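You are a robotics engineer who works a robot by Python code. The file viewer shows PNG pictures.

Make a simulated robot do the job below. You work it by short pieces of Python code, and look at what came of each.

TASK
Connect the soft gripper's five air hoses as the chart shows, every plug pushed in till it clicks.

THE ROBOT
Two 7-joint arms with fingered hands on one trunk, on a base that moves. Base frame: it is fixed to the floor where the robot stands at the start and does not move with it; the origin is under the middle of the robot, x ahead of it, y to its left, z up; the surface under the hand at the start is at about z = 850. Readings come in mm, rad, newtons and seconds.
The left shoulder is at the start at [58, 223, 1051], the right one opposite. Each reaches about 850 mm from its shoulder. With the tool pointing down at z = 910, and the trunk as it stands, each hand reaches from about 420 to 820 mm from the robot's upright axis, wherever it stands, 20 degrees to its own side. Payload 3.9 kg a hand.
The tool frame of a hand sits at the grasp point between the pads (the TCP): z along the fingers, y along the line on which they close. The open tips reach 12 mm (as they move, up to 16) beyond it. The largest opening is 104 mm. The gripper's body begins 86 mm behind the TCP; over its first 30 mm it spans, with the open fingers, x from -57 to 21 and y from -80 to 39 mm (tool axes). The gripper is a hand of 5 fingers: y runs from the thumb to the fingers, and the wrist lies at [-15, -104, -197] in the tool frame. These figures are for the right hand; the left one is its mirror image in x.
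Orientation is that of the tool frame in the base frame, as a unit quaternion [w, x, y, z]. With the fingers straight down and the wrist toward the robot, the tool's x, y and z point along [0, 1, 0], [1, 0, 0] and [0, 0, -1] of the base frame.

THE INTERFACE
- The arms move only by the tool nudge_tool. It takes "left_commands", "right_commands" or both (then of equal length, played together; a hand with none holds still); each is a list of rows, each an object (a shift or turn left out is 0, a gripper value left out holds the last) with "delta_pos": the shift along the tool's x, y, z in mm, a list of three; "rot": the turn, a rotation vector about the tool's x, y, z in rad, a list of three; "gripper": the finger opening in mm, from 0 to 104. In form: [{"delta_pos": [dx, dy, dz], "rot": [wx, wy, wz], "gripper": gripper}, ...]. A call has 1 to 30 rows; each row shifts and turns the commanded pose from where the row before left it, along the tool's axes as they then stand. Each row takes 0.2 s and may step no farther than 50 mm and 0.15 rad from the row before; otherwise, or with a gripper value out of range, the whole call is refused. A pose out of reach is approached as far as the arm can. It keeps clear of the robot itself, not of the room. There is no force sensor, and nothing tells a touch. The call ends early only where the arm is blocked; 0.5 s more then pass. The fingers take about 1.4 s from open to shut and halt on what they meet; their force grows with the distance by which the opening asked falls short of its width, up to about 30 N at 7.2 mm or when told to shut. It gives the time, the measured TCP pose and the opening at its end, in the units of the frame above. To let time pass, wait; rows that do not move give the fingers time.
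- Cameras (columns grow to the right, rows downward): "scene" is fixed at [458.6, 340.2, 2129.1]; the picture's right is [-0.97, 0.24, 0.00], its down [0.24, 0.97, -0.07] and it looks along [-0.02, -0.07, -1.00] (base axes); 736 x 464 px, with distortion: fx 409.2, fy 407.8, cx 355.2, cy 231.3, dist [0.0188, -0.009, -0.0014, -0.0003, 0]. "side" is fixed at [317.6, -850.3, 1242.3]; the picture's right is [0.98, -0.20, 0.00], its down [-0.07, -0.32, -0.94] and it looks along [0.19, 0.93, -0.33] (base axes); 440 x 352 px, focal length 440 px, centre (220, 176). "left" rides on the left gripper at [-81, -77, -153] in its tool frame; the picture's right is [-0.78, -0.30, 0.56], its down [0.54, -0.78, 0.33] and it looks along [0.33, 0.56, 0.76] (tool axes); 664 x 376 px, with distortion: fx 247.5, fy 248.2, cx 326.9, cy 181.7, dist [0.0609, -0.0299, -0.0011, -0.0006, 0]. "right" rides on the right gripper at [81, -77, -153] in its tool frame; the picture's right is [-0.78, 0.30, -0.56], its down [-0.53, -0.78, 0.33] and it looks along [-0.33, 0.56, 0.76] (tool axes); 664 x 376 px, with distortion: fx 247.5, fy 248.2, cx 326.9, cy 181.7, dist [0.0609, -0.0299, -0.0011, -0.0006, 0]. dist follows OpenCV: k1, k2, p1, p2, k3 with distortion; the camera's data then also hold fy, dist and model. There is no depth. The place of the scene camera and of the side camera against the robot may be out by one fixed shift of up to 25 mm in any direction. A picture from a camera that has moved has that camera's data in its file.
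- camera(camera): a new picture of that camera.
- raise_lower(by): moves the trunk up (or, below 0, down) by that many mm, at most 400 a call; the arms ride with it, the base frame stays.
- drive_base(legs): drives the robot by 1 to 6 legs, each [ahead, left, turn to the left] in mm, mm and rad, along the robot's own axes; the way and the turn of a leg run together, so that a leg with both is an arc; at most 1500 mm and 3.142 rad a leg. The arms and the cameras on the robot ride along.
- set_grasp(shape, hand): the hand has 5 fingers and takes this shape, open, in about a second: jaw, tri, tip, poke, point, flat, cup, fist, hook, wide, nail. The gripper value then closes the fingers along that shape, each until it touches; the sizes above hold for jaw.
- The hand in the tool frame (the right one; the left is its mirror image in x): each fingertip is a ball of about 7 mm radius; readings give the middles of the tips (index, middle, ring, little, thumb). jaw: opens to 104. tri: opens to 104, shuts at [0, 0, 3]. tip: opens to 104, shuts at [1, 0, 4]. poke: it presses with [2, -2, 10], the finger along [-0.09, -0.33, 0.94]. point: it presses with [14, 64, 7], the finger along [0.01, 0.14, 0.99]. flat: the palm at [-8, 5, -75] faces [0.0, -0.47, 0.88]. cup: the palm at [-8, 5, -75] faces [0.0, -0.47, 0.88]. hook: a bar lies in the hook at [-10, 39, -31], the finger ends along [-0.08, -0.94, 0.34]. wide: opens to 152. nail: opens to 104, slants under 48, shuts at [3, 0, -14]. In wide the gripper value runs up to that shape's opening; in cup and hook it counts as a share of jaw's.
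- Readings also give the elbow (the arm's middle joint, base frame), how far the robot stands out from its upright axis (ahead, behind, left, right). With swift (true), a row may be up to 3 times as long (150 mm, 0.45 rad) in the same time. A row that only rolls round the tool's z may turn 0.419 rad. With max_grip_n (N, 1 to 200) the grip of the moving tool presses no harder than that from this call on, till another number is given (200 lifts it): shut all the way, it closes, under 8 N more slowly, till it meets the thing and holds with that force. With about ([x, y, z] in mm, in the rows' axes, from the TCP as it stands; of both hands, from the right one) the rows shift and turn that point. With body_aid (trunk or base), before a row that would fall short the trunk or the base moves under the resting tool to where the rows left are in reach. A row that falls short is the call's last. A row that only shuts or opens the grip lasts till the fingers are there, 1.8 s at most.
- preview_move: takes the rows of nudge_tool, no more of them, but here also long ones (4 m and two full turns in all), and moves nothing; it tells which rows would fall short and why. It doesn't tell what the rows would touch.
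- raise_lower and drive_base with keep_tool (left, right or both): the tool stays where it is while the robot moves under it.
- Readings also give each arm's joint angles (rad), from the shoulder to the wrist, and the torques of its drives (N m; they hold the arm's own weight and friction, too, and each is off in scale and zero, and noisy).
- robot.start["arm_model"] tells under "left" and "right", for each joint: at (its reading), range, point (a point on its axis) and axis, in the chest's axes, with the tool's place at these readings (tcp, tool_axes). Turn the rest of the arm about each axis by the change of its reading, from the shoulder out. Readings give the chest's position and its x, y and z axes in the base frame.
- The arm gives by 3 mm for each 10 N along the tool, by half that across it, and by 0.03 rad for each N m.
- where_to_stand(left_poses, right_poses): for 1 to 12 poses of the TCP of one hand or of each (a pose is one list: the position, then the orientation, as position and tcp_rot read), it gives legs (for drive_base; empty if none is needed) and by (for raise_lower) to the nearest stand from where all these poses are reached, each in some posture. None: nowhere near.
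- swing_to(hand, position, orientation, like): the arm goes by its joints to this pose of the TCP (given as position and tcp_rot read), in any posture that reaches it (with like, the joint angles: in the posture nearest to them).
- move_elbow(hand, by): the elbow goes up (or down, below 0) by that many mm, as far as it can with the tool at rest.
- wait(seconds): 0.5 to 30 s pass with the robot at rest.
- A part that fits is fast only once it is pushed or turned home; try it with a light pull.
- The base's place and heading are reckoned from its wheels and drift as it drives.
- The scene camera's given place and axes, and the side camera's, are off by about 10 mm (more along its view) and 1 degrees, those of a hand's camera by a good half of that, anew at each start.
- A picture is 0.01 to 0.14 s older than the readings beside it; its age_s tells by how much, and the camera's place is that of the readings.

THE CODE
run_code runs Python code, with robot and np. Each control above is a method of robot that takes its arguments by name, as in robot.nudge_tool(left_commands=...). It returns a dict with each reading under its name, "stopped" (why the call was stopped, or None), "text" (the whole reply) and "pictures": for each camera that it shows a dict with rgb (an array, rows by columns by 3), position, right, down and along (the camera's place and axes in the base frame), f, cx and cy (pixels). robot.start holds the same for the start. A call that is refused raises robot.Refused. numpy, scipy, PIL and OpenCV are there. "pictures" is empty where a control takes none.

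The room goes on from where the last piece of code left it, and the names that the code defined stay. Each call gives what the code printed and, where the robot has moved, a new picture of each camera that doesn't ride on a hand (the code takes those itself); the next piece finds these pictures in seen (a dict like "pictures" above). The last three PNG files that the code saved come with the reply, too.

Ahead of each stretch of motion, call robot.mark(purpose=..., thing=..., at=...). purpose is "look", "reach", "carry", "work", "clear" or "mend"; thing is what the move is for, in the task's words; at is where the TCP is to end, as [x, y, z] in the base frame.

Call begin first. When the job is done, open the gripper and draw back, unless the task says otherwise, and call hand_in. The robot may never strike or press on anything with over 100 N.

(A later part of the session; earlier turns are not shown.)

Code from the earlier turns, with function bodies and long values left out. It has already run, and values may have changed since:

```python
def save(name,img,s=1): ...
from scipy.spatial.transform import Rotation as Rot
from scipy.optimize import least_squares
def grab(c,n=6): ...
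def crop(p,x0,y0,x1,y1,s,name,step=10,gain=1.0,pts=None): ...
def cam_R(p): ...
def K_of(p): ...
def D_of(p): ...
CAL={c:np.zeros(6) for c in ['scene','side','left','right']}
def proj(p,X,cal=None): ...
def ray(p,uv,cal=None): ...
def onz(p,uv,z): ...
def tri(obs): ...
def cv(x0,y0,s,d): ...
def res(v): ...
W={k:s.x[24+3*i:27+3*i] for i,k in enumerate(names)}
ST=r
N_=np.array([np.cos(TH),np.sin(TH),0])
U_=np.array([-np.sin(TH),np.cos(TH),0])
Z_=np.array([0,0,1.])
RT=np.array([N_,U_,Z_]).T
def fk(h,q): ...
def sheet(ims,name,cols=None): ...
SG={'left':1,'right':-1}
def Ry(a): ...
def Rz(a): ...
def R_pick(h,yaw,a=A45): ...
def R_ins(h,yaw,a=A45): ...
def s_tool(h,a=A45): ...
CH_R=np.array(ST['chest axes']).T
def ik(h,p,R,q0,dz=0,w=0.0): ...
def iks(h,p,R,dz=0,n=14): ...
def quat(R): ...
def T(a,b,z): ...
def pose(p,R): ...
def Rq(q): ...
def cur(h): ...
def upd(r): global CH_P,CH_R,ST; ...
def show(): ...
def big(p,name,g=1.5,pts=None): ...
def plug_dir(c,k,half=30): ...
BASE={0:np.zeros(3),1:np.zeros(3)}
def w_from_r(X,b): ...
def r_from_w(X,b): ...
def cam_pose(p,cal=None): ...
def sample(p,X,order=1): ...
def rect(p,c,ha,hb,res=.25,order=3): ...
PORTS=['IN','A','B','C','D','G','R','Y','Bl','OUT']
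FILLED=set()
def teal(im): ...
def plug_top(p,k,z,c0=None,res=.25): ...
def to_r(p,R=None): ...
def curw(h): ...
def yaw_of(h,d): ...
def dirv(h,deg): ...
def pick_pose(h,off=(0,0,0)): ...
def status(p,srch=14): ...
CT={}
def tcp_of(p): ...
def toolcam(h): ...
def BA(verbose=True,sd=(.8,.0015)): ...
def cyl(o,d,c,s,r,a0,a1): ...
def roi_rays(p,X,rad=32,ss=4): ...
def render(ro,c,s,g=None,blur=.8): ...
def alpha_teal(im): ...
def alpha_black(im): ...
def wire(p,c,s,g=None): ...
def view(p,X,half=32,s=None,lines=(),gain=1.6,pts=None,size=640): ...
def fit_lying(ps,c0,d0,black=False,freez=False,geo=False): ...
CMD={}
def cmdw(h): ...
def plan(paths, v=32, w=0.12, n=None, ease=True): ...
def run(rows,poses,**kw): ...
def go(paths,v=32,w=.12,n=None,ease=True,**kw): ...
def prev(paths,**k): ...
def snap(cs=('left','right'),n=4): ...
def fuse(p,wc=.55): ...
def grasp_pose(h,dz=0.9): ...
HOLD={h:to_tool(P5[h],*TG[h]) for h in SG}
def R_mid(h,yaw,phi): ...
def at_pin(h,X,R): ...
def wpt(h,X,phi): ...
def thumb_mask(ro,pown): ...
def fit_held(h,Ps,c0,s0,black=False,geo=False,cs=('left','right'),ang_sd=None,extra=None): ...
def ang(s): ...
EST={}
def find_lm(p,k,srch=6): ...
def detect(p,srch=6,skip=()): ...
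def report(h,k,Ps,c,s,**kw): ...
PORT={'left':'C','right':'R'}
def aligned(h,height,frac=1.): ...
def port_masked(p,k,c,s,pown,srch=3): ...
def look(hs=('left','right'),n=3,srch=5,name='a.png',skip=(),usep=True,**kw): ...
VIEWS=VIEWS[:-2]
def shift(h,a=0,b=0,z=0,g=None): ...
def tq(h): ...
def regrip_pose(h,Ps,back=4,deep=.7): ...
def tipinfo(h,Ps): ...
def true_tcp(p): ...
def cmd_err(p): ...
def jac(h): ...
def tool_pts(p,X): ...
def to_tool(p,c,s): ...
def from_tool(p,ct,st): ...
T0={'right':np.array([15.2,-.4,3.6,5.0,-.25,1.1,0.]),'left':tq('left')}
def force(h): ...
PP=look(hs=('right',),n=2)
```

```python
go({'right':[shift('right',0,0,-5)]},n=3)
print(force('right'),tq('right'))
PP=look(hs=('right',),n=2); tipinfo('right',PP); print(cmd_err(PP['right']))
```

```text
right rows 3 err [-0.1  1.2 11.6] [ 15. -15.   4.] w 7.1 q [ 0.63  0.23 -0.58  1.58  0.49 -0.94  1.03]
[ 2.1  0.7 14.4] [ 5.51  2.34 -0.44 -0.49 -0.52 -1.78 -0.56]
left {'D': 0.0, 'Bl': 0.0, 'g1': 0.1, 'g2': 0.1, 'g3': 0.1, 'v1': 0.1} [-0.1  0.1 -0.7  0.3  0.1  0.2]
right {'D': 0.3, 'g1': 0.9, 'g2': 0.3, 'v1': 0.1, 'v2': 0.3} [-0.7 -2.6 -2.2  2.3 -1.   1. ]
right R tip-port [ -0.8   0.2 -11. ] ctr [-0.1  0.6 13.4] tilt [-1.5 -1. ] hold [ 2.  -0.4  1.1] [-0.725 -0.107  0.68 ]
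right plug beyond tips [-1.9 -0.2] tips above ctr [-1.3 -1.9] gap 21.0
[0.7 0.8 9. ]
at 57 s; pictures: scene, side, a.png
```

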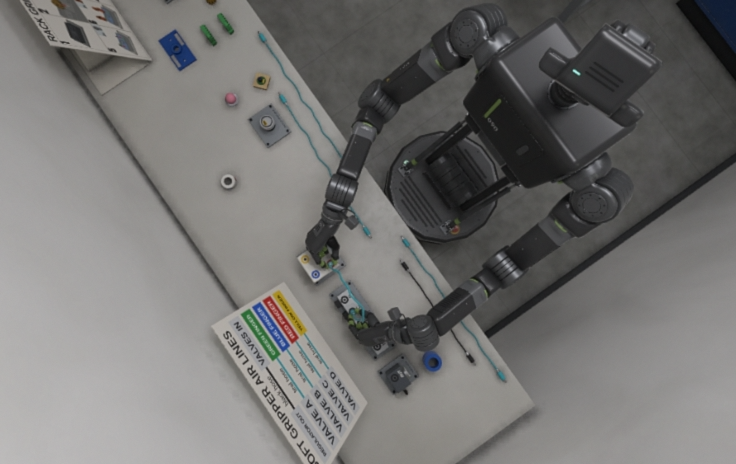

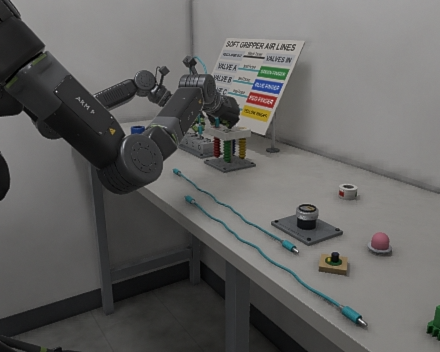

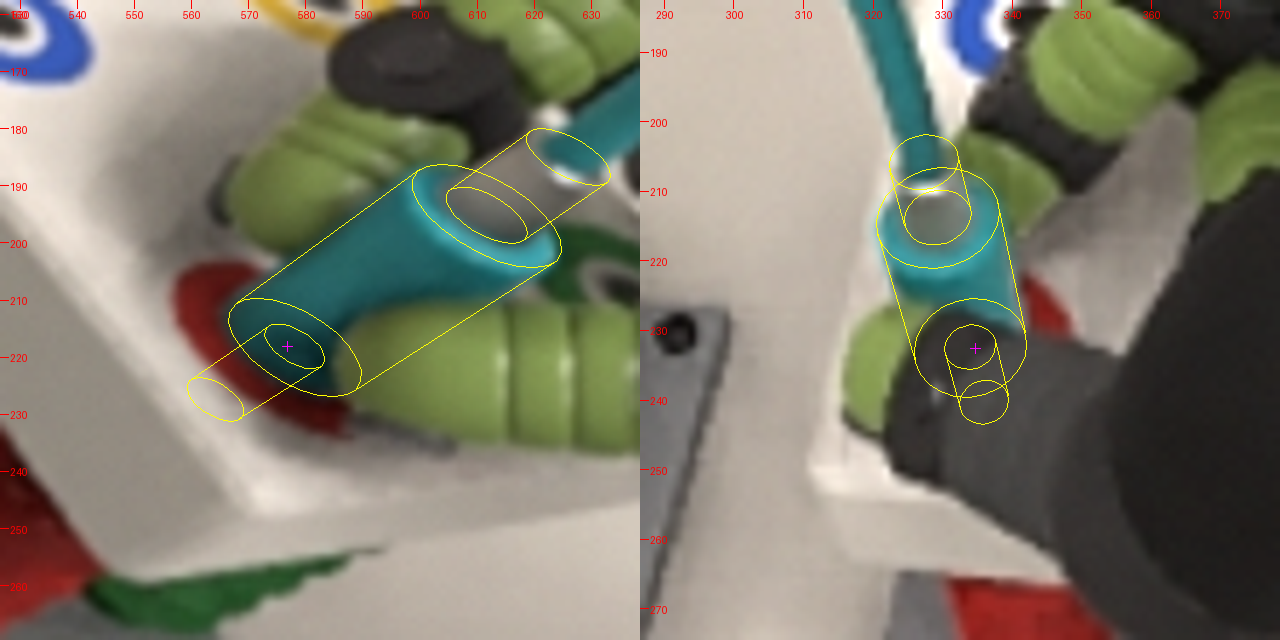

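```python
def fuse(p,wc=None):
    c,R=tcp_of(p) if 'raw' not in p else p['raw']; p['raw']=(c,R)
    cc,Rc=p['cmd']; cr,Rr=p['read']
    if wc is None: wc=.45 if np.linalg.norm((c+cr)/2-cc)<2.8 else 0
    pos=wc*cc+(1-wc)/2*(c+cr); Rm=Rot.from_matrix([R,Rr,Rc]).mean([.55,.35,.1 if wc else 1e-6]).as_matrix()
    t,Rt=CT[p['name']]; p['tcp']=(pos,Rm); p['position']=pos+Rm@t; p['_R']=Rm@Rt
keep=VIEWS[:8]
for p in VIEWS[8:12]: fuse(p); keep.append(p)
VIEWS=keep; BA()
robot.mark(purpose='work',thing='light pull on the plug in the red finger port',at=list(W['R']+[0,0,18]))
go({'right':[shift('right',0,0,17)]},n=5)
print(force('right'),tq('right'))
PP=look(hs=('right',),n=2); tipinfo('right',PP); print(cmd_err(PP['right'])); VIEWS=VIEWS[:-2]
```

```text
left [-1.11 -2.8  -5.23] [ 3.4 -9.5  4.7] +- [0.53 0.71 0.86]
right [-2.95  1.77 -5.14] [ -3.6 -12.9  -1.9] +- [0.56 0.78 1.04]
base {1: [0.0019, -2.8058, 0.002]}
{'IN': [668.7, 409.0, 889.8], 'D': [669.0, 241.3, 889.8], 'G': [637.3, 79.4, 959.7], 'Bl': [689.1, 131.5, 959.6], 'OUT': [677.6, 508.0, 905.3], 'v1': [631.2, 211.2, 858.5]} sz 0.71
rms [0.3, 0.3, 0.4, 0.3, 0.2, 0.2, 0.2, 0.2]
right rows 5 err [-2.3  1.2 -2.4] [2. 6. 3.] w 6.7 q [ 0.64  0.22 -0.58  1.6   0.48 -0.99  1.04]
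[-0.2  0.4 -5.3] [18.74 -1.28  4.9   7.05 -0.25  2.03  0.15]
left R masked 0.88 [ 0.04 -0.13]
left {'D': 0.0, 'Bl': 0.1, 'g1': 0.1, 'g2': 0.0, 'g3': 0.1, 'v1': 0.0, 'R': 0.0} [-0.1 -0.4 -0.   1.  -0.   0.1]
right {'D': 0.1, 'g1': 0.1, 'g2': 0.1, 'v1': 0.1, 'v2': 0.1, 'r3': 0.2} [-0.7  0.1  0.4  0.   0.1 -0.1]
right R tip-port [ -0.2  -0.5 -11.1] ctr [-1.3 -0.3 13.3] tilt [ 2.5 -0.6] hold [-3.3  0.1  4.7] [-0.706 -0.024  0.708]
right plug beyond tips [-3.   0.7] tips above ctr [4.1 2.6] gap 20.8
[-1.1  1.4 -0.9]
at 59 s; pictures: scene, side, a.png
```

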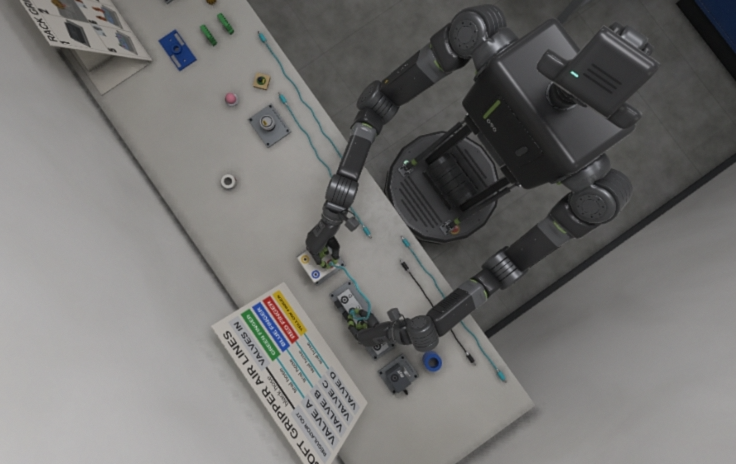

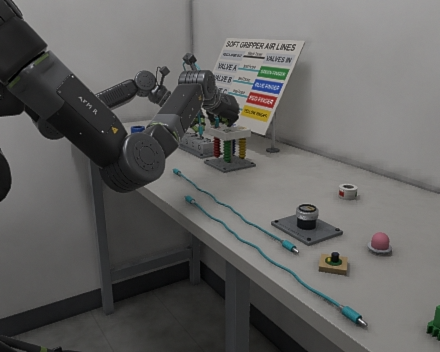

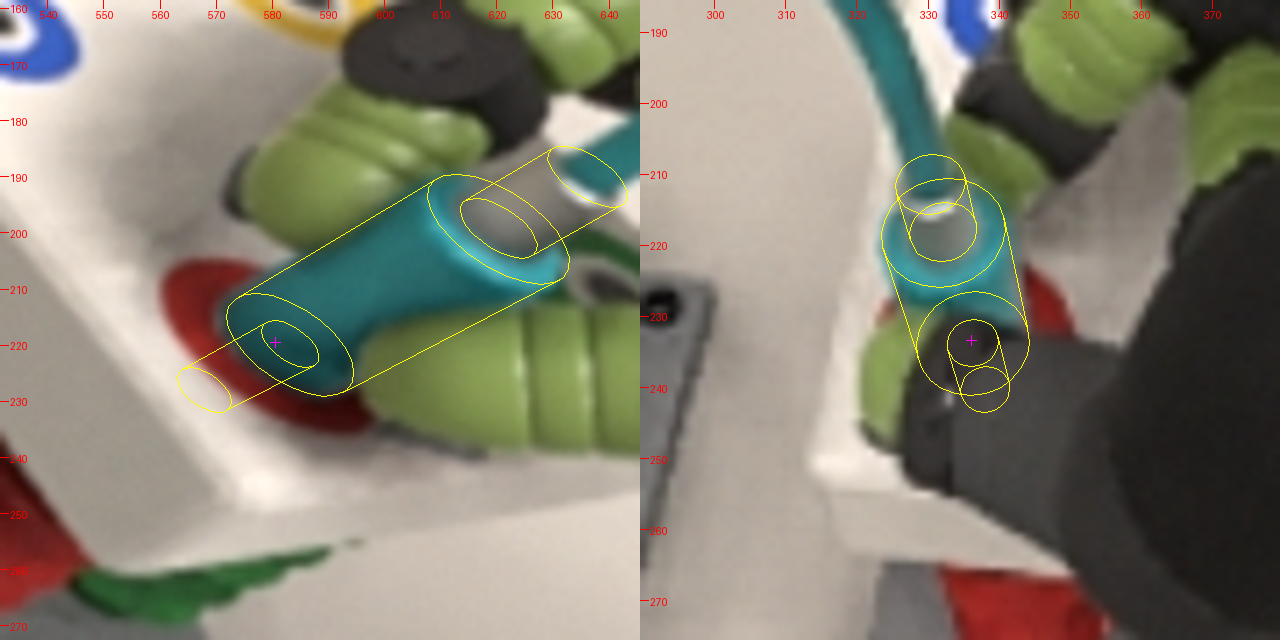

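```python
go({'right':[shift('right',0.5,0,5)]},n=2)
print(force('right'),tq('right'))
PP=look(hs=('right',),n=2); tipinfo('right',PP); print(cmd_err(PP['right'])); VIEWS=VIEWS[:-2]
```

```text
right rows 2 err [-1.1  3.2 -2.8] [-2. 10.  1.] w 6.2 q [ 0.65  0.22 -0.58  1.6   0.48 -1.    1.05]
[-2.   0.5 -9.9] [21.36 -2.2   6.85  8.63 -0.4   3.07  0.26]
left R masked 0.97 [ 0.07 -0.16]
left {'D': 0.0, 'Bl': 0.1, 'g1': 0.1, 'g2': 0.0, 'g3': 0.1, 'v1': 0.0, 'R': 0.1} [-0.1 -0.2 -0.1  0.9 -0.1  0.1]
right {'D': 0.1, 'g1': 0.2, 'g2': 0.1, 'v1': 0.1, 'v2': 0.1, 'v3': 0.2} [-0.3 -1.5 -1.1  1.3 -0.9  0.7]
right R tip-port [1.2 1.  1.1] ctr [ 0.2  1.5 25.5] tilt [ 2.4 -1.1] hold [-1.5 -0.5  3.5] [-0.715 -0.028  0.699]
right plug beyond tips [-2.5  1.3] tips above ctr [ 2.  -1.2] gap 22.3
[0.4 2.7 3.8]
at 61 s; pictures: scene, side, a.png
```

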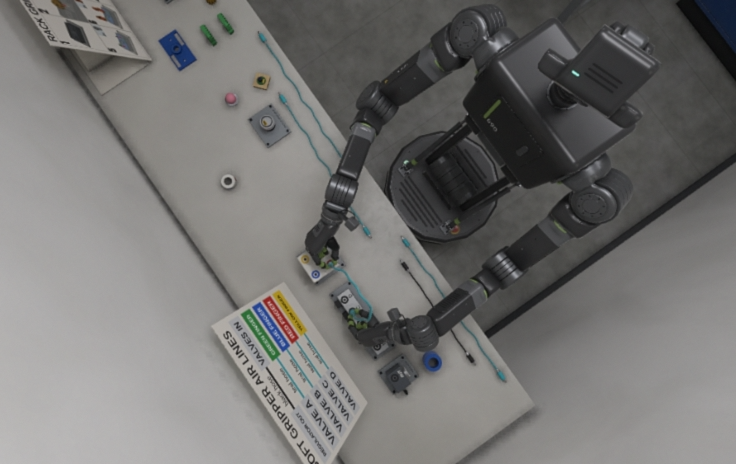

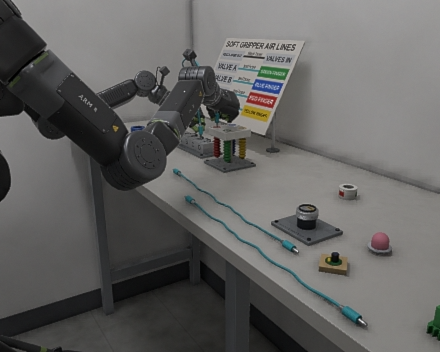

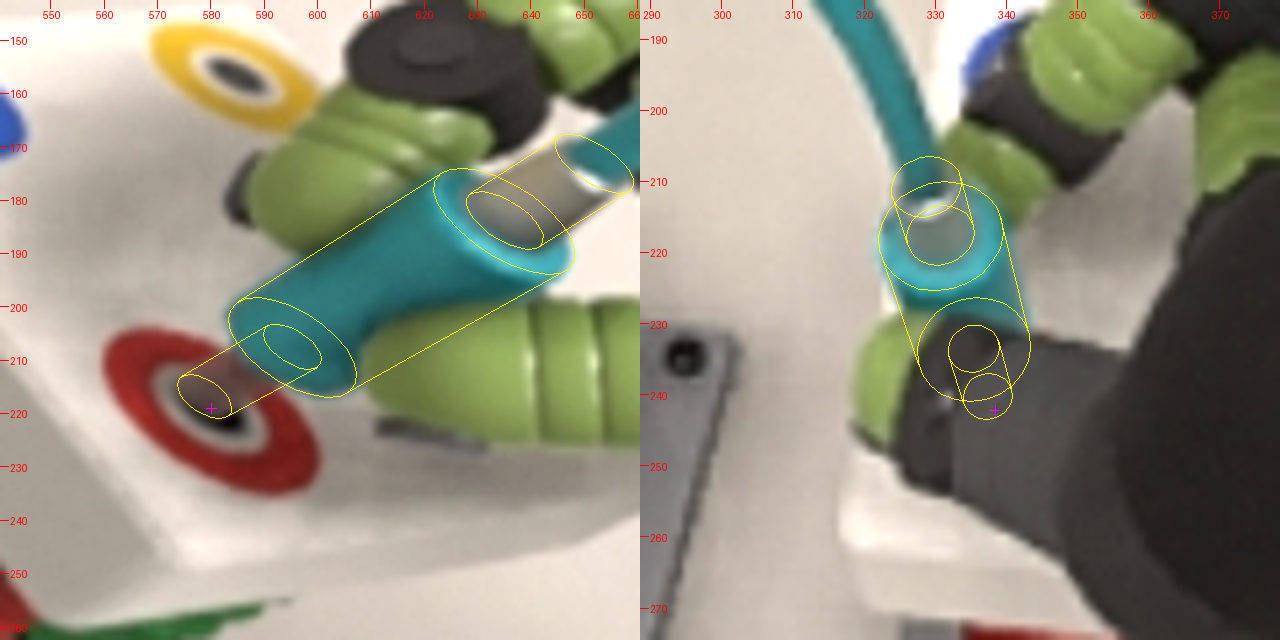

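```python
upd(robot.wait(seconds=0.5)); T0['right']=tq('right'); print(T0['right'],((cur('right')[0]-CMD['right'][0])@RT).round(1))
CMD['right']=(CMD['right'][0]+T(.5,1.2,4.3),CMD['right'][1])
def quick(h,n=2):
    Ps=snap(n=n)
    for g in SG: fuse(Ps[g]); detect(Ps[g],5); pnp(Ps[g])
    ims=report(h,PORT[h],Ps,*from_tool(Ps[h],*HOLD[h])); return Ps,ims
def pnp(p,sd=(1.0,.002)):
    ks=list(p['obs']); X=np.array([W[k] for k in ks]); uv=np.array([p['obs'][k] for k in ks]); sg=np.array([.15 if k in PORTS else .3 for k in ks])
    def f(d):
        r=((np.atleast_2d(proj(p,X,(CAL[p['name']],BASE[p['stand']],d)))-uv)/sg[:,None]).ravel() if ks else np.zeros(0)
        return np.r_[r,d[:3]/sd[0],d[3:]/sd[1]]
    p['d']=least_squares(f,np.zeros(6),x_scale=[1,1,1,.003,.003,.003],loss='soft_l1',f_scale=2.).x
PP,ims=quick('right')
robot.mark(purpose='work',thing='press the plug home again in the red finger port',at=list(W['R']+[0,0,16]))
go({'right':[aligned('right',1,.7),aligned('right',-6,.7)]},n=4); print(force('right'))
PP,ims=quick('right')
for i in range(4):
    go({'right':[shift('right',0,0,-3)]},n=1); print('F',force('right'))
    PP,ims=quick('right'); tipinfo('right',PP)
    if (EST['right'][0]-W['R'])[2]<13.8: break
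sheet(ims,'a.png')
```

```text
[14.08  0.22  2.68  4.49 -0.38  0.7  -0.08] [0.  1.5 4.1]
right R tip-port [-0.4  0.5 -1. ] ctr [-0.1  1.2 23.4] tilt [-0.7 -1.6] hold [-0.7 -0.1  4.1] [-0.723 -0.081  0.686]
right rows 4 err [-0.7 -1.2 -1.1] [ 4. -2.  1.] w 6.6 q [ 0.63  0.23 -0.57  1.6   0.49 -0.96  1.03]
[-0.3 -0.2  1.2]
right R tip-port [-0.6  1.  -4.6] ctr [ 0.2  0.  19.8] tilt [-2.   2.3] hold [-0.2 -0.5  4.2] [-0.691 -0.121  0.713]
right rows 1 err [-2.  -1.2  0.8] [ 4. -5.  3.] w 6.6 q [ 0.63  0.23 -0.57  1.6   0.49 -0.95  1.03]
F [ 0.7 -0.   3.4]
right R tip-port [-0.6  0.7 -5.5] ctr [-0.5 -0.7 18.9] tilt [-0.3  3.3] hold [-0.4 -0.7  3.9] [-0.678 -0.096  0.728]
right plug beyond tips [-1.5 -0.1] tips above ctr [2.2 0.9] gap 22.3
right rows 1 err [-1.8 -0.9  2.2] [ 4. -7.  2.] w 6.6 q [ 0.63  0.23 -0.57  1.6   0.49 -0.95  1.03]
F [-0.1 -0.4  6.4]
right R tip-port [-0.6  0.7 -6.4] ctr [-0.5 -0.5 18. ] tilt [-0.2  3. ] hold [-0.3 -0.4  3.9] [-0.685 -0.097  0.722]
right plug beyond tips [-1.5 -0. ] tips above ctr [2.1 0.8] gap 22.3
right rows 1 err [-1.9  0.3  4.8] [  8. -10.   3.] w 7.2 q [ 0.62  0.23 -0.57  1.6   0.49 -0.94  1.03]
F [-1.  -0.5  8.7]
right R tip-port [-0.8  0.9 -7. ] ctr [-0.4 -0.2 17.4] tilt [-1.   2.6] hold [-0.1 -0.4  3.6] [-0.691 -0.112  0.714]
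right plug beyond tips [-1.5 -0. ] tips above ctr [1.9 0.6] gap 22.1
right rows 1 err [-1.8  1.2  4. ] [  9. -10.   5.] w 7.2 q [ 0.62  0.23 -0.57  1.59  0.49 -0.93  1.02]
F [-1.2  0.4  7.7]
right R tip-port [ -0.6  -0.  -11. ] ctr [-0.2 -0.5 13.5] tilt [-0.9  1. ] hold [-0.1 -0.3  3.3] [-0.71  -0.105  0.696]
right plug beyond tips [-1.7 -0.2] tips above ctr [1.7 0.6] gap 22.1
at 69 s; pictures: scene, side, a.png
```

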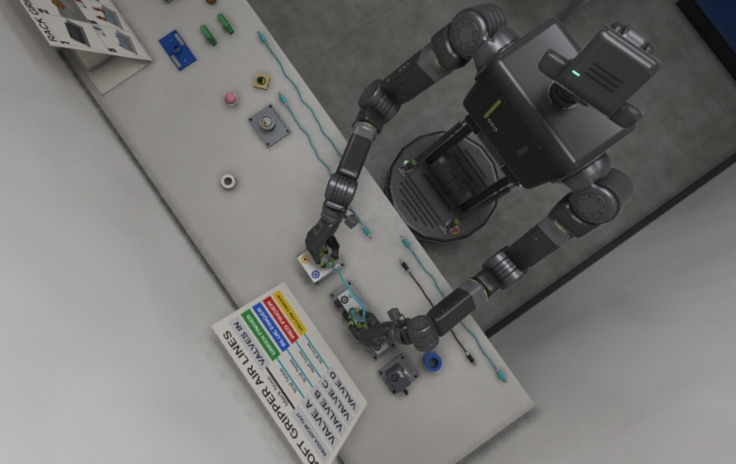

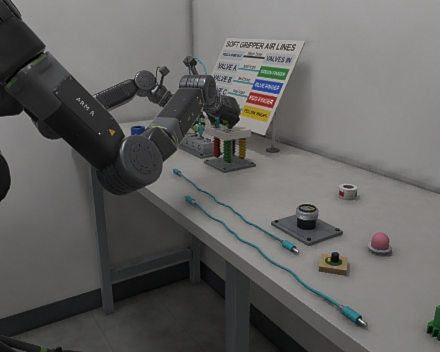

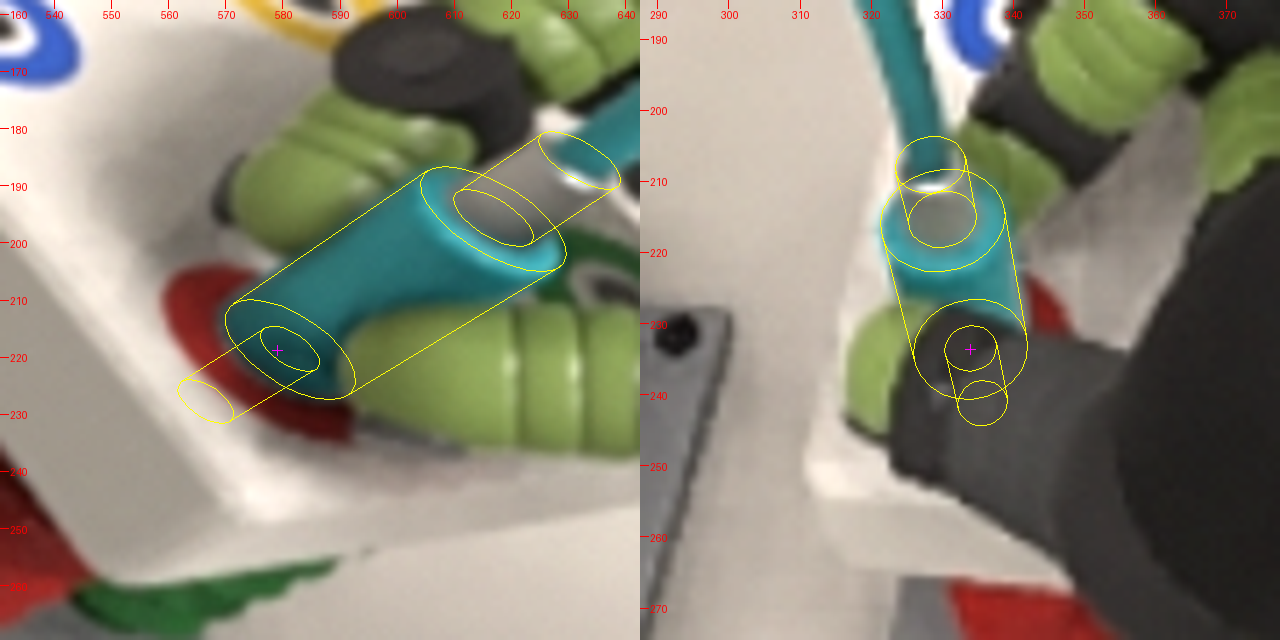

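```python
robot.mark(purpose='work',thing='light pull on the plug in the red finger port',at=list(W['R']+[0,0,18]))
go({'right':[shift('right',0,0,9)]},n=3); print('F',force('right'))
PP,ims=quick('right')
FILLED.add('R')
robot.mark(purpose='clear',thing='plug in the red finger port',at=list(W['R']+[0,0,18]))
go({'right':[shift('right',0,0,0,26)]},n=1)
T0['left']=tq('left')
PP=look(hs=('left',),n=3); tipinfo('left',PP)
ims=report('right','R',PP,*EST['right']); sheet(ims,'b.png')
print(cmd_err(PP['left']),cmd_err(PP['right']))
```

```text
right rows 3 err [-3.   0.6 -4.2] [-1.  1.  1.] w 7.2 q [ 0.62  0.23 -0.57  1.6   0.49 -0.96  1.03]
F [-0.6  0.7 -3.1]
right R tip-port [ -0.5  -0.3 -11. ] ctr [-1.1 -0.2 13.4] tilt [ 1.4 -0.2] hold [-1.9 -0.5  3.7] [-0.718 -0.053  0.695]
right rows 1 err [-2.8  0.2 -4.2] [ 2. -1.  3.] w 26.8 q [ 0.62  0.23 -0.57  1.6   0.49 -0.95  1.03]
right C masked 0.94 [-0.09  0.16]
left {'D': 0.0, 'Bl': 0.0, 'g2': 0.0, 'g3': 0.1, 'v1': 0.1} [-0.3 -0.7 -0.4  0.6 -0.1 -0.2]
right {'D': 0.0, 'g1': 0.1, 'g2': 0.1, 'v1': 0.1, 'v2': 0.1, 'C': 0.1} [ 0.2 -0.1  0.4  0.4  0.7  0.6]
left C tip-port [ 0.5 -4.4  3.5] ctr [ 0.2 -1.  27.7] tilt [ 0.7 -7.9] hold [-3.1  0.7  7.9] [ 0.543 -0.036  0.839]
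left plug beyond tips [3.5 5.1] tips above ctr [2.6 1.9] gap 21.3
right R tip-port [  0.1  -0.4 -11. ] ctr [-0.4 -0.4 13.4] tilt [1.3 0.1] hold [-1.9 -0.1  4.3] [-0.715 -0.058  0.697]
[0.4 0.1 0.4] [-1.4  0.5 -3.4]
at 73 s; pictures: scene, side, a.png, b.png
```

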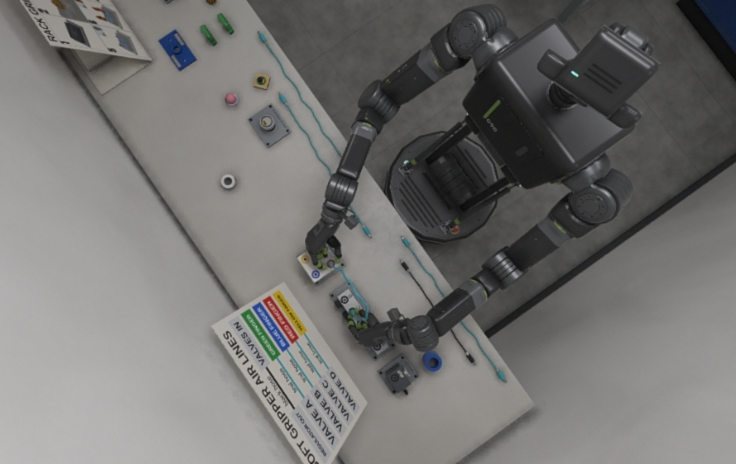

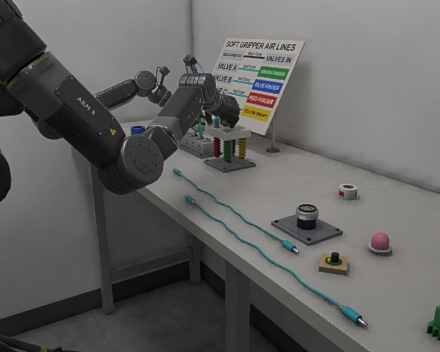

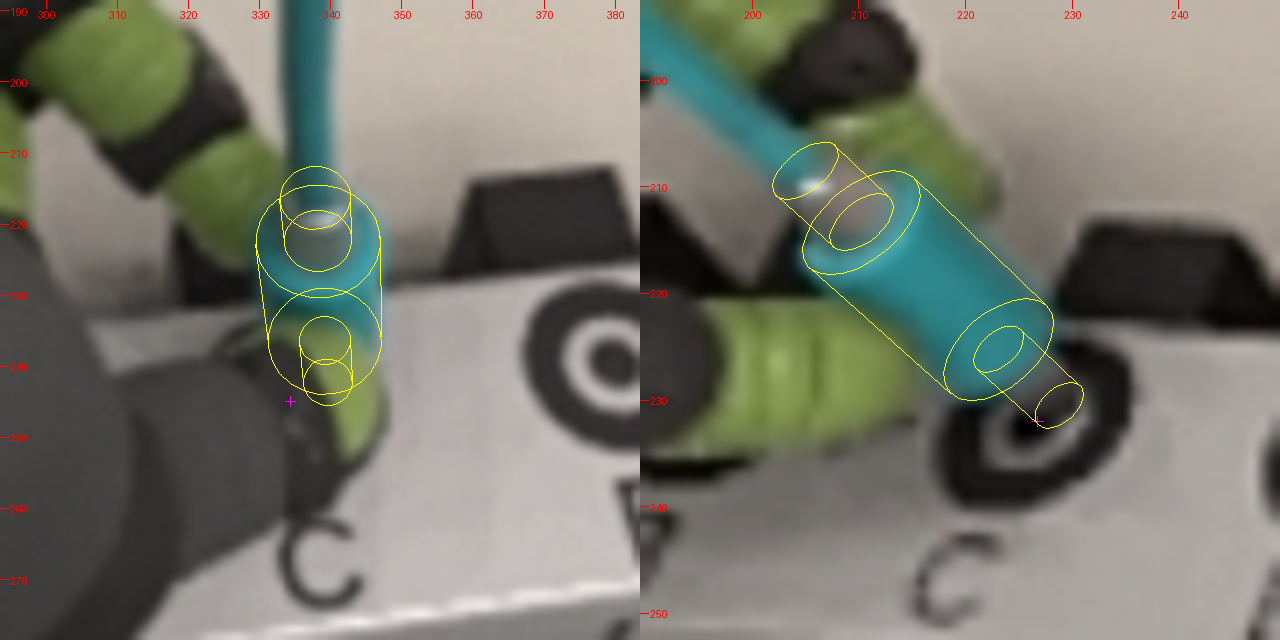

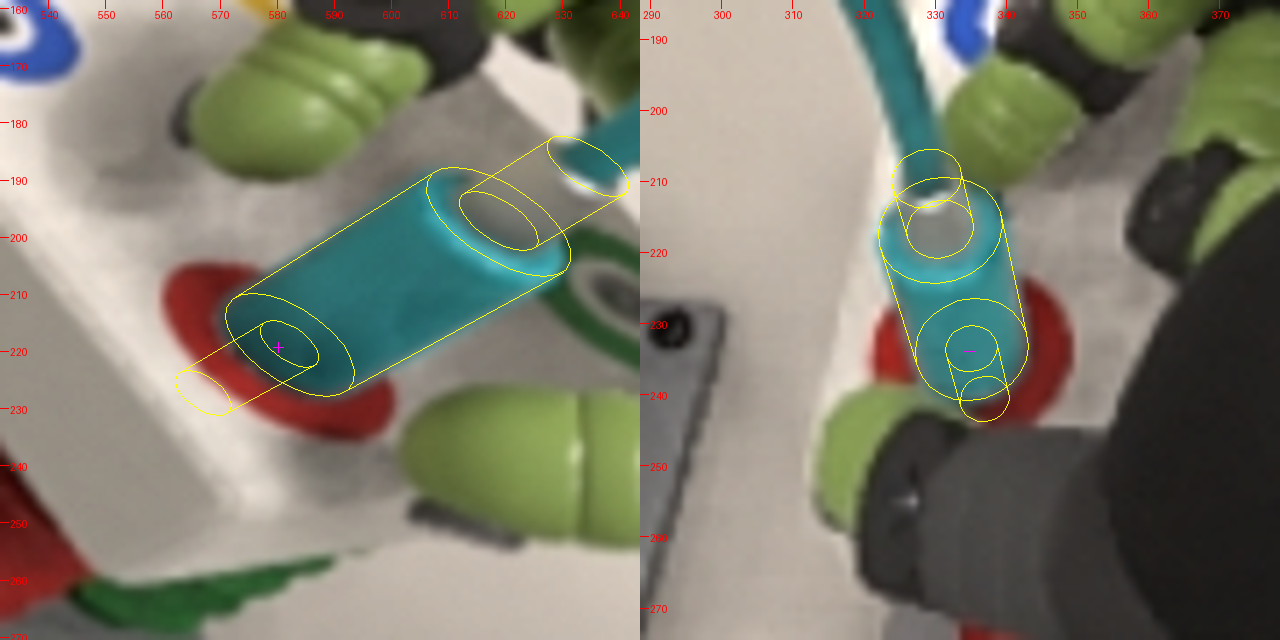

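```python
CMD['right']=(CMD['right'][0]-T(.5,1.2,4.3),CMD['right'][1]); VIEWS=VIEWS[:-2]
robot.mark(purpose='work',thing='push the teal hose plug into valve C',at=list(W['C']+[0,0,16]))
go({'left':[aligned('left',2.5)]},v=7,w=.05)
PP=look(hs=('left',),n=2); tipinfo('left',PP); T0['left']=tq('left')
```

```text
left rows 5 err [ 0.4 -0.7 -0. ] [-3.  3.  1.] w 9.3 q [ 0.58  0.22 -0.14  1.4   0.58 -1.14  0.43]
right C masked 0.94 [-0.17 -0.02]
left {'D': 0.0, 'Bl': 0.0, 'g1': 0.1, 'g2': 0.0, 'g3': 0.1, 'v1': 0.0} [ 0.1  0.   0.   0.2 -0.2 -0.2]
right {'D': 0.0, 'g1': 0.2, 'g2': 0.1, 'v1': 0.1, 'v2': 0.1, 'C': 0.1} [-0.4 -0.1  0.1  0.3 -0.1  0.9]
left C tip-port [-1.3 -1.4  1.8] ctr [-1.2 -0.4 26.2] tilt [-0.4 -2.2] hold [-3.3  0.7  8.1] [ 0.51  -0.045  0.859]
left plug beyond tips [3.7 5.3] tips above ctr [2.9 2. ] gap 21.3
at 74 s; pictures: scene, side, a.png
```

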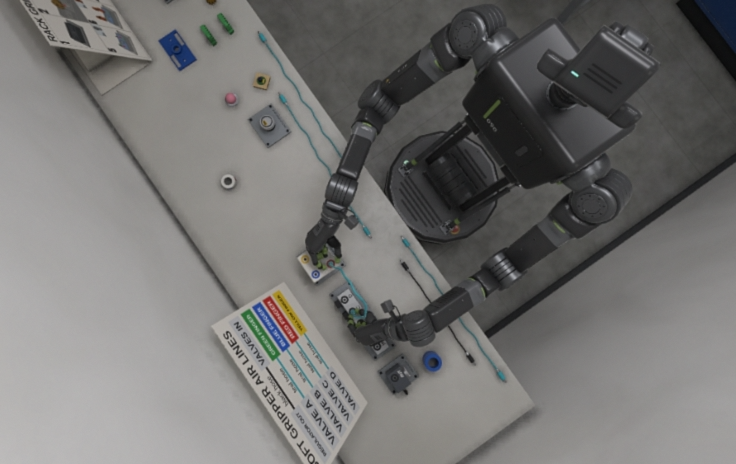

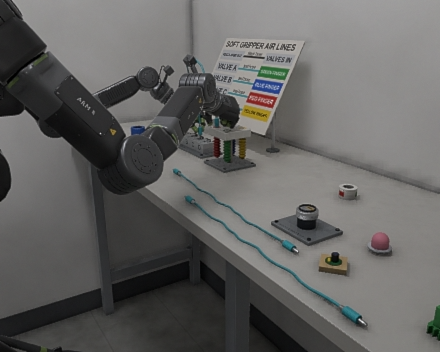

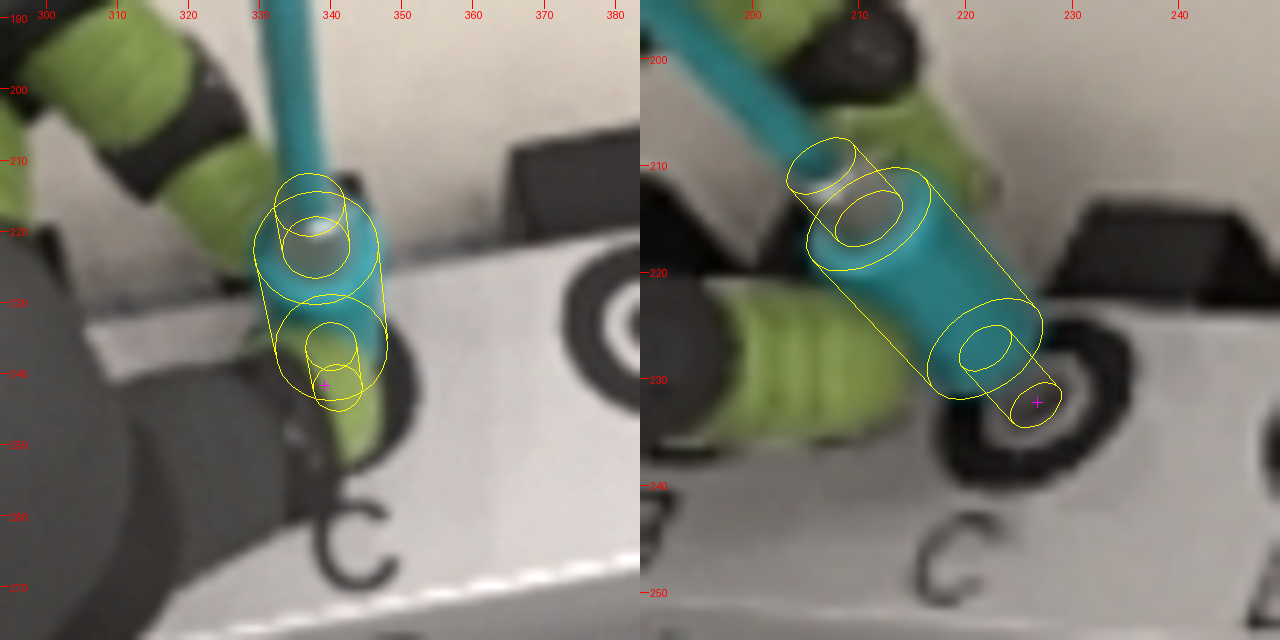

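```python
go({'left':[shift('left',1.3,1.5,-.3),shift('left',1.3,1.3,-6.8)]},n=4); print('F',force('left'))
PP,ims=quick('left'); tipinfo('left',PP); sheet(ims,'a.png')
```

```text
left rows 4 err [-0.2  0.9 -0.6] [-5.  5.  2.] w 3.6 q [ 0.58  0.22 -0.14  1.38  0.58 -1.12  0.42]
F [-0.1  0.8  0.5]
left C tip-port [  1.5 -11.8  -0.2] ctr [ 2.6 -2.4 22.3] tilt [ -2.6 -22.2] hold [-8.4  3.   8.1] [ 0.182 -0.131  0.975]
left plug beyond tips [7.9 9.1] tips above ctr [4.2 1.6] gap 17.5
at 76 s; pictures: scene, side, a.png
```

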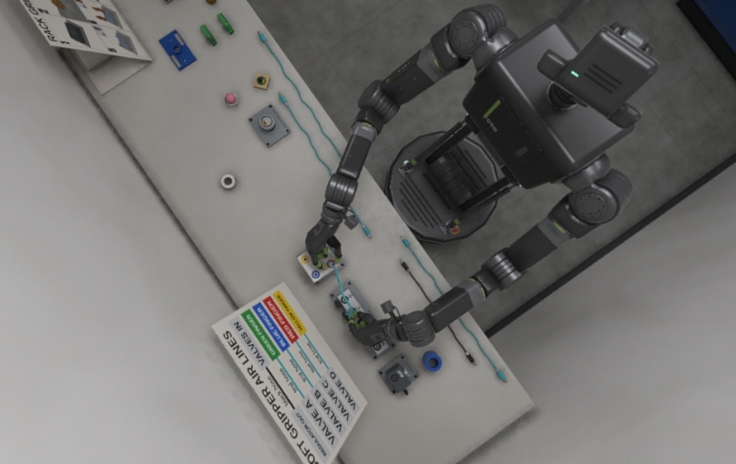

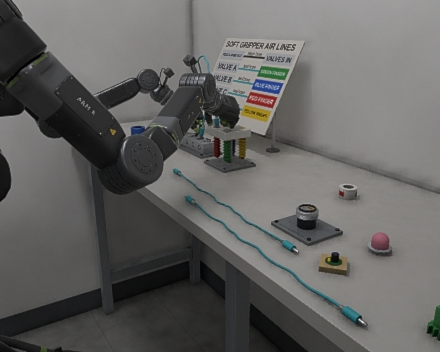

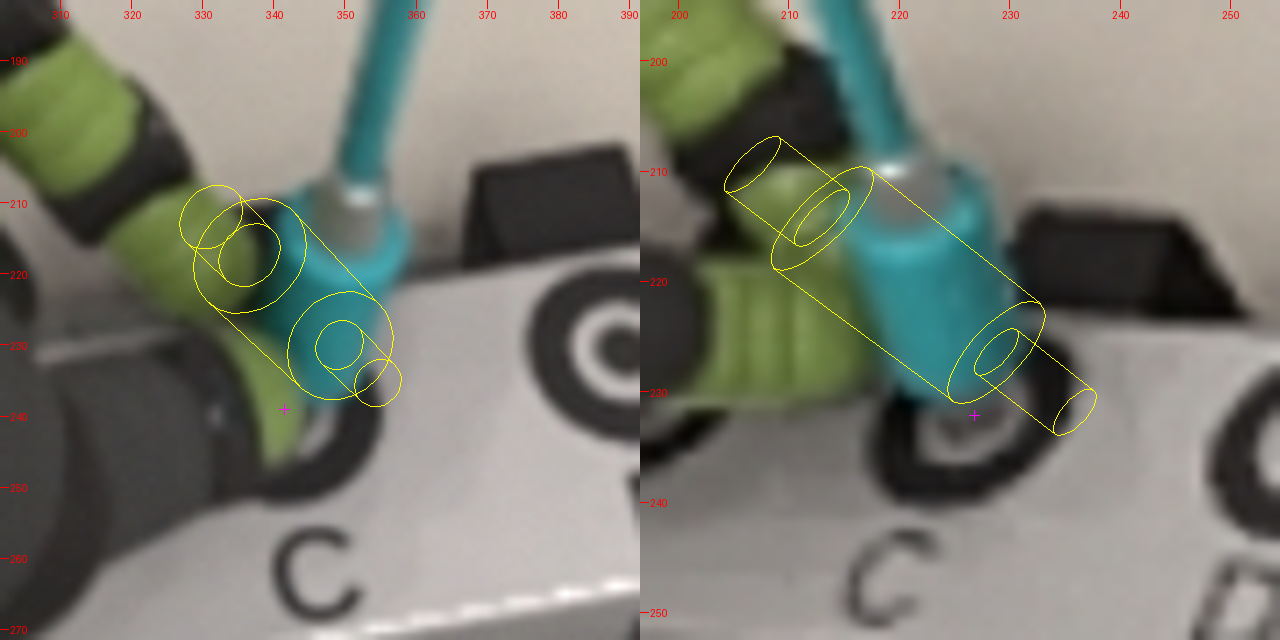

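```python
PP=snap(n=3)
for g in SG: fuse(PP[g]); detect(PP[g],5); pnp(PP[g])
s0=-Z_+.3*U_-.1*N_; s0/=np.linalg.norm(s0)
ims=report('left','C',PP,W['C']-s0*22,s0); tipinfo('left',PP)
X=tool_pts(PP['left'],PP['left']['tips'][[0,4]]); print(((X-EST['left'][0])@RT).round(1).tolist())
sheet(ims,'a.png'); big(PP['right'],'r.png'); crop(grab('side',4),170,70,250,150,11,'b.png',gain=1.7)
```

```text
left C tip-port [-0.6 -1.5  0.7] ctr [ 2.1 -6.7 24.4] tilt [-6.3 12.2] hold [-13.3   1.8   8.4] [ 0.716 -0.109  0.69 ]
left plug beyond tips [11.9 12.7] tips above ctr [-4.3 -7.2] gap 17.5
[[6.4, 14.0, -2.1], [-11.0, 12.4, -3.4]]
at 76 s; pictures: a.png, r.png, b.png
```

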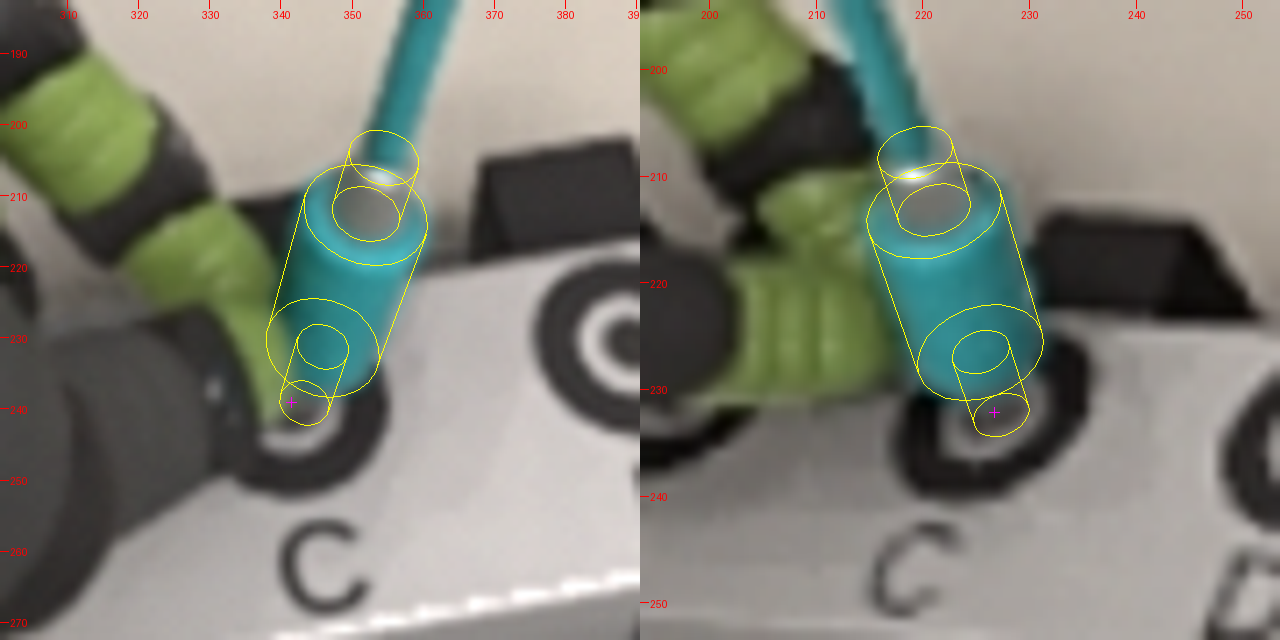

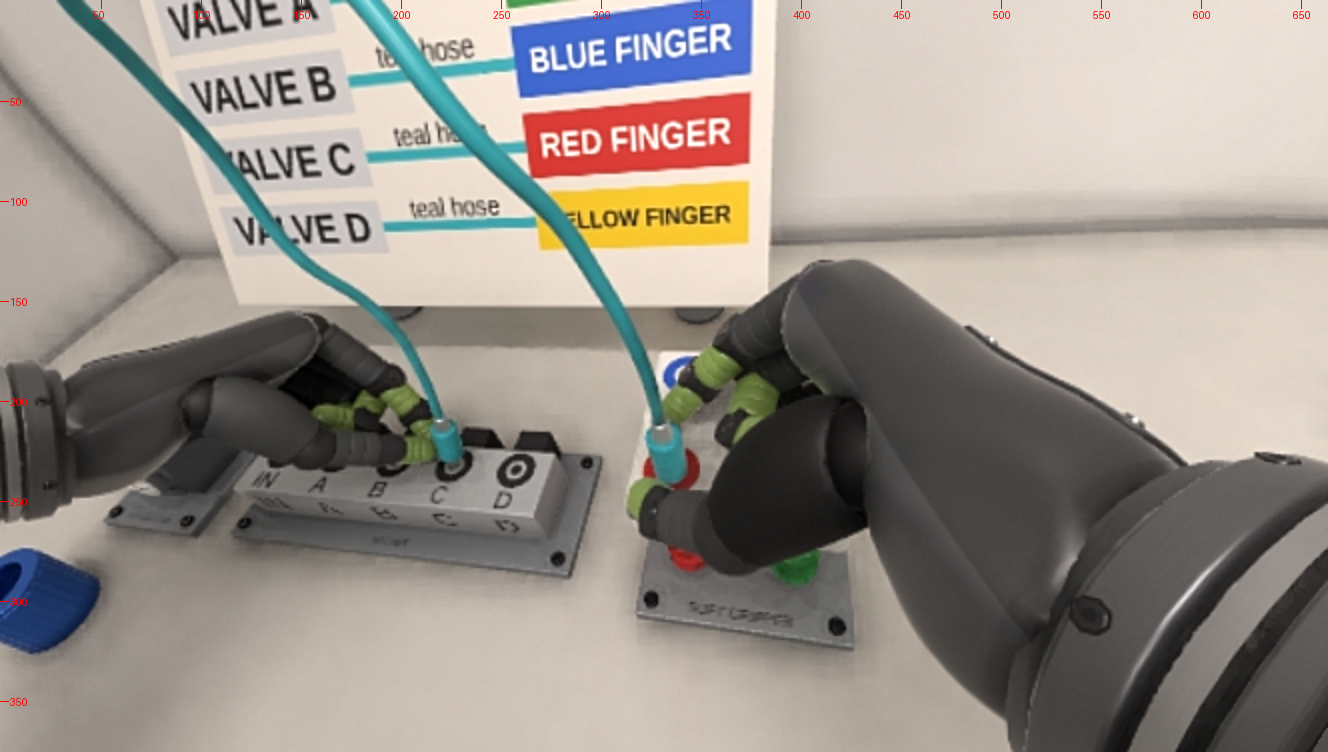

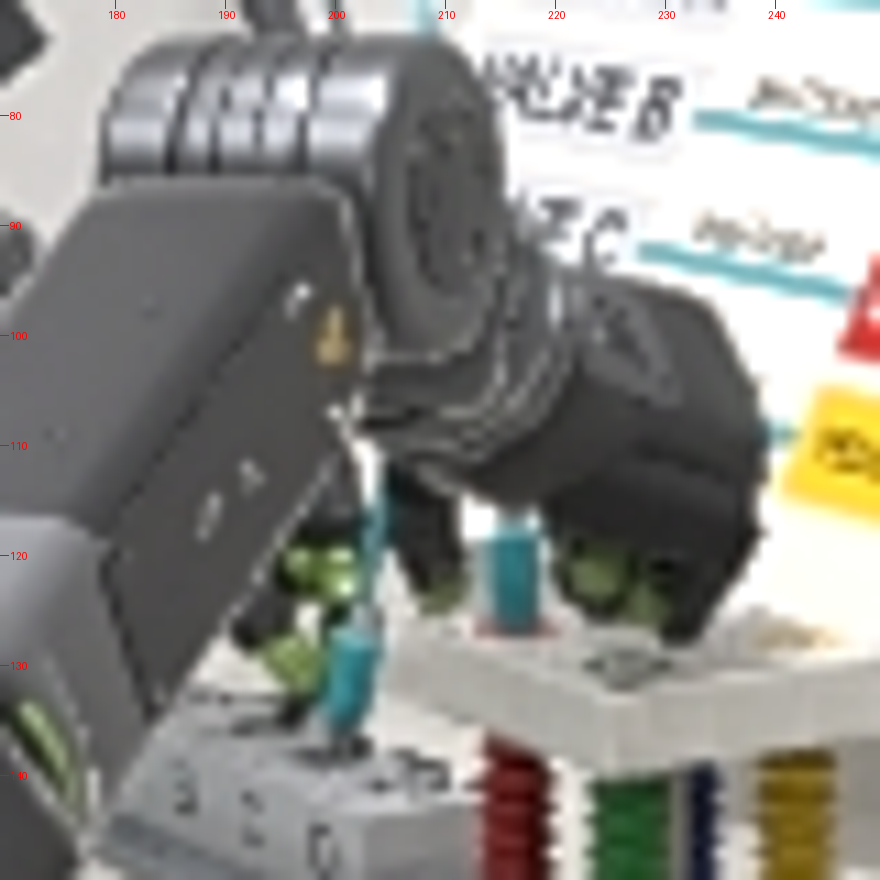

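```python
robot.mark(purpose='mend',thing='teal hose plug at valve C',at=list(W['C']+[0,0,30]))
go({'left':[shift('left',0,0,0,24)]},n=1)
go({'left':[shift('left',1.5,-8,6,24)]},n=2)
PP=snap(n=2)
for g in SG: fuse(PP[g]); detect(PP[g],5); pnp(PP[g])
ims=report('left','C',PP,*EST['left']); tipinfo('left',PP)
X=tool_pts(PP['left'],PP['left']['tips'][[0,4]]); print(((X-EST['left'][0])@RT).round(1).tolist())
sheet(ims,'a.png'); big(PP['right'],'r.png')
```

```text
left rows 1 err [-0.3  0.5 -0.9] [-5.  4. -1.] w 21.9 q [ 0.58  0.22 -0.14  1.38  0.58 -1.12  0.42]
left rows 2 err [-0.1  1.3 -1.2] [-3.  2. -2.] w 22.0 q [ 0.59  0.21 -0.15  1.39  0.57 -1.13  0.44]
left C tip-port [-9.5 -7.   3.4] ctr [ 1.1 -6.5 25.5] tilt [-24.8  -1.2] hold [-4.   0.1  8.1] [ 0.517 -0.459  0.723]
left plug beyond tips [5.  5.1] tips above ctr [ 9.9 -7.5] gap 39.0
[[18.1, 8.2, 2.1], [-20.5, 2.8, 1.5]]
at 78 s; pictures: scene, side, a.png, r.png
```

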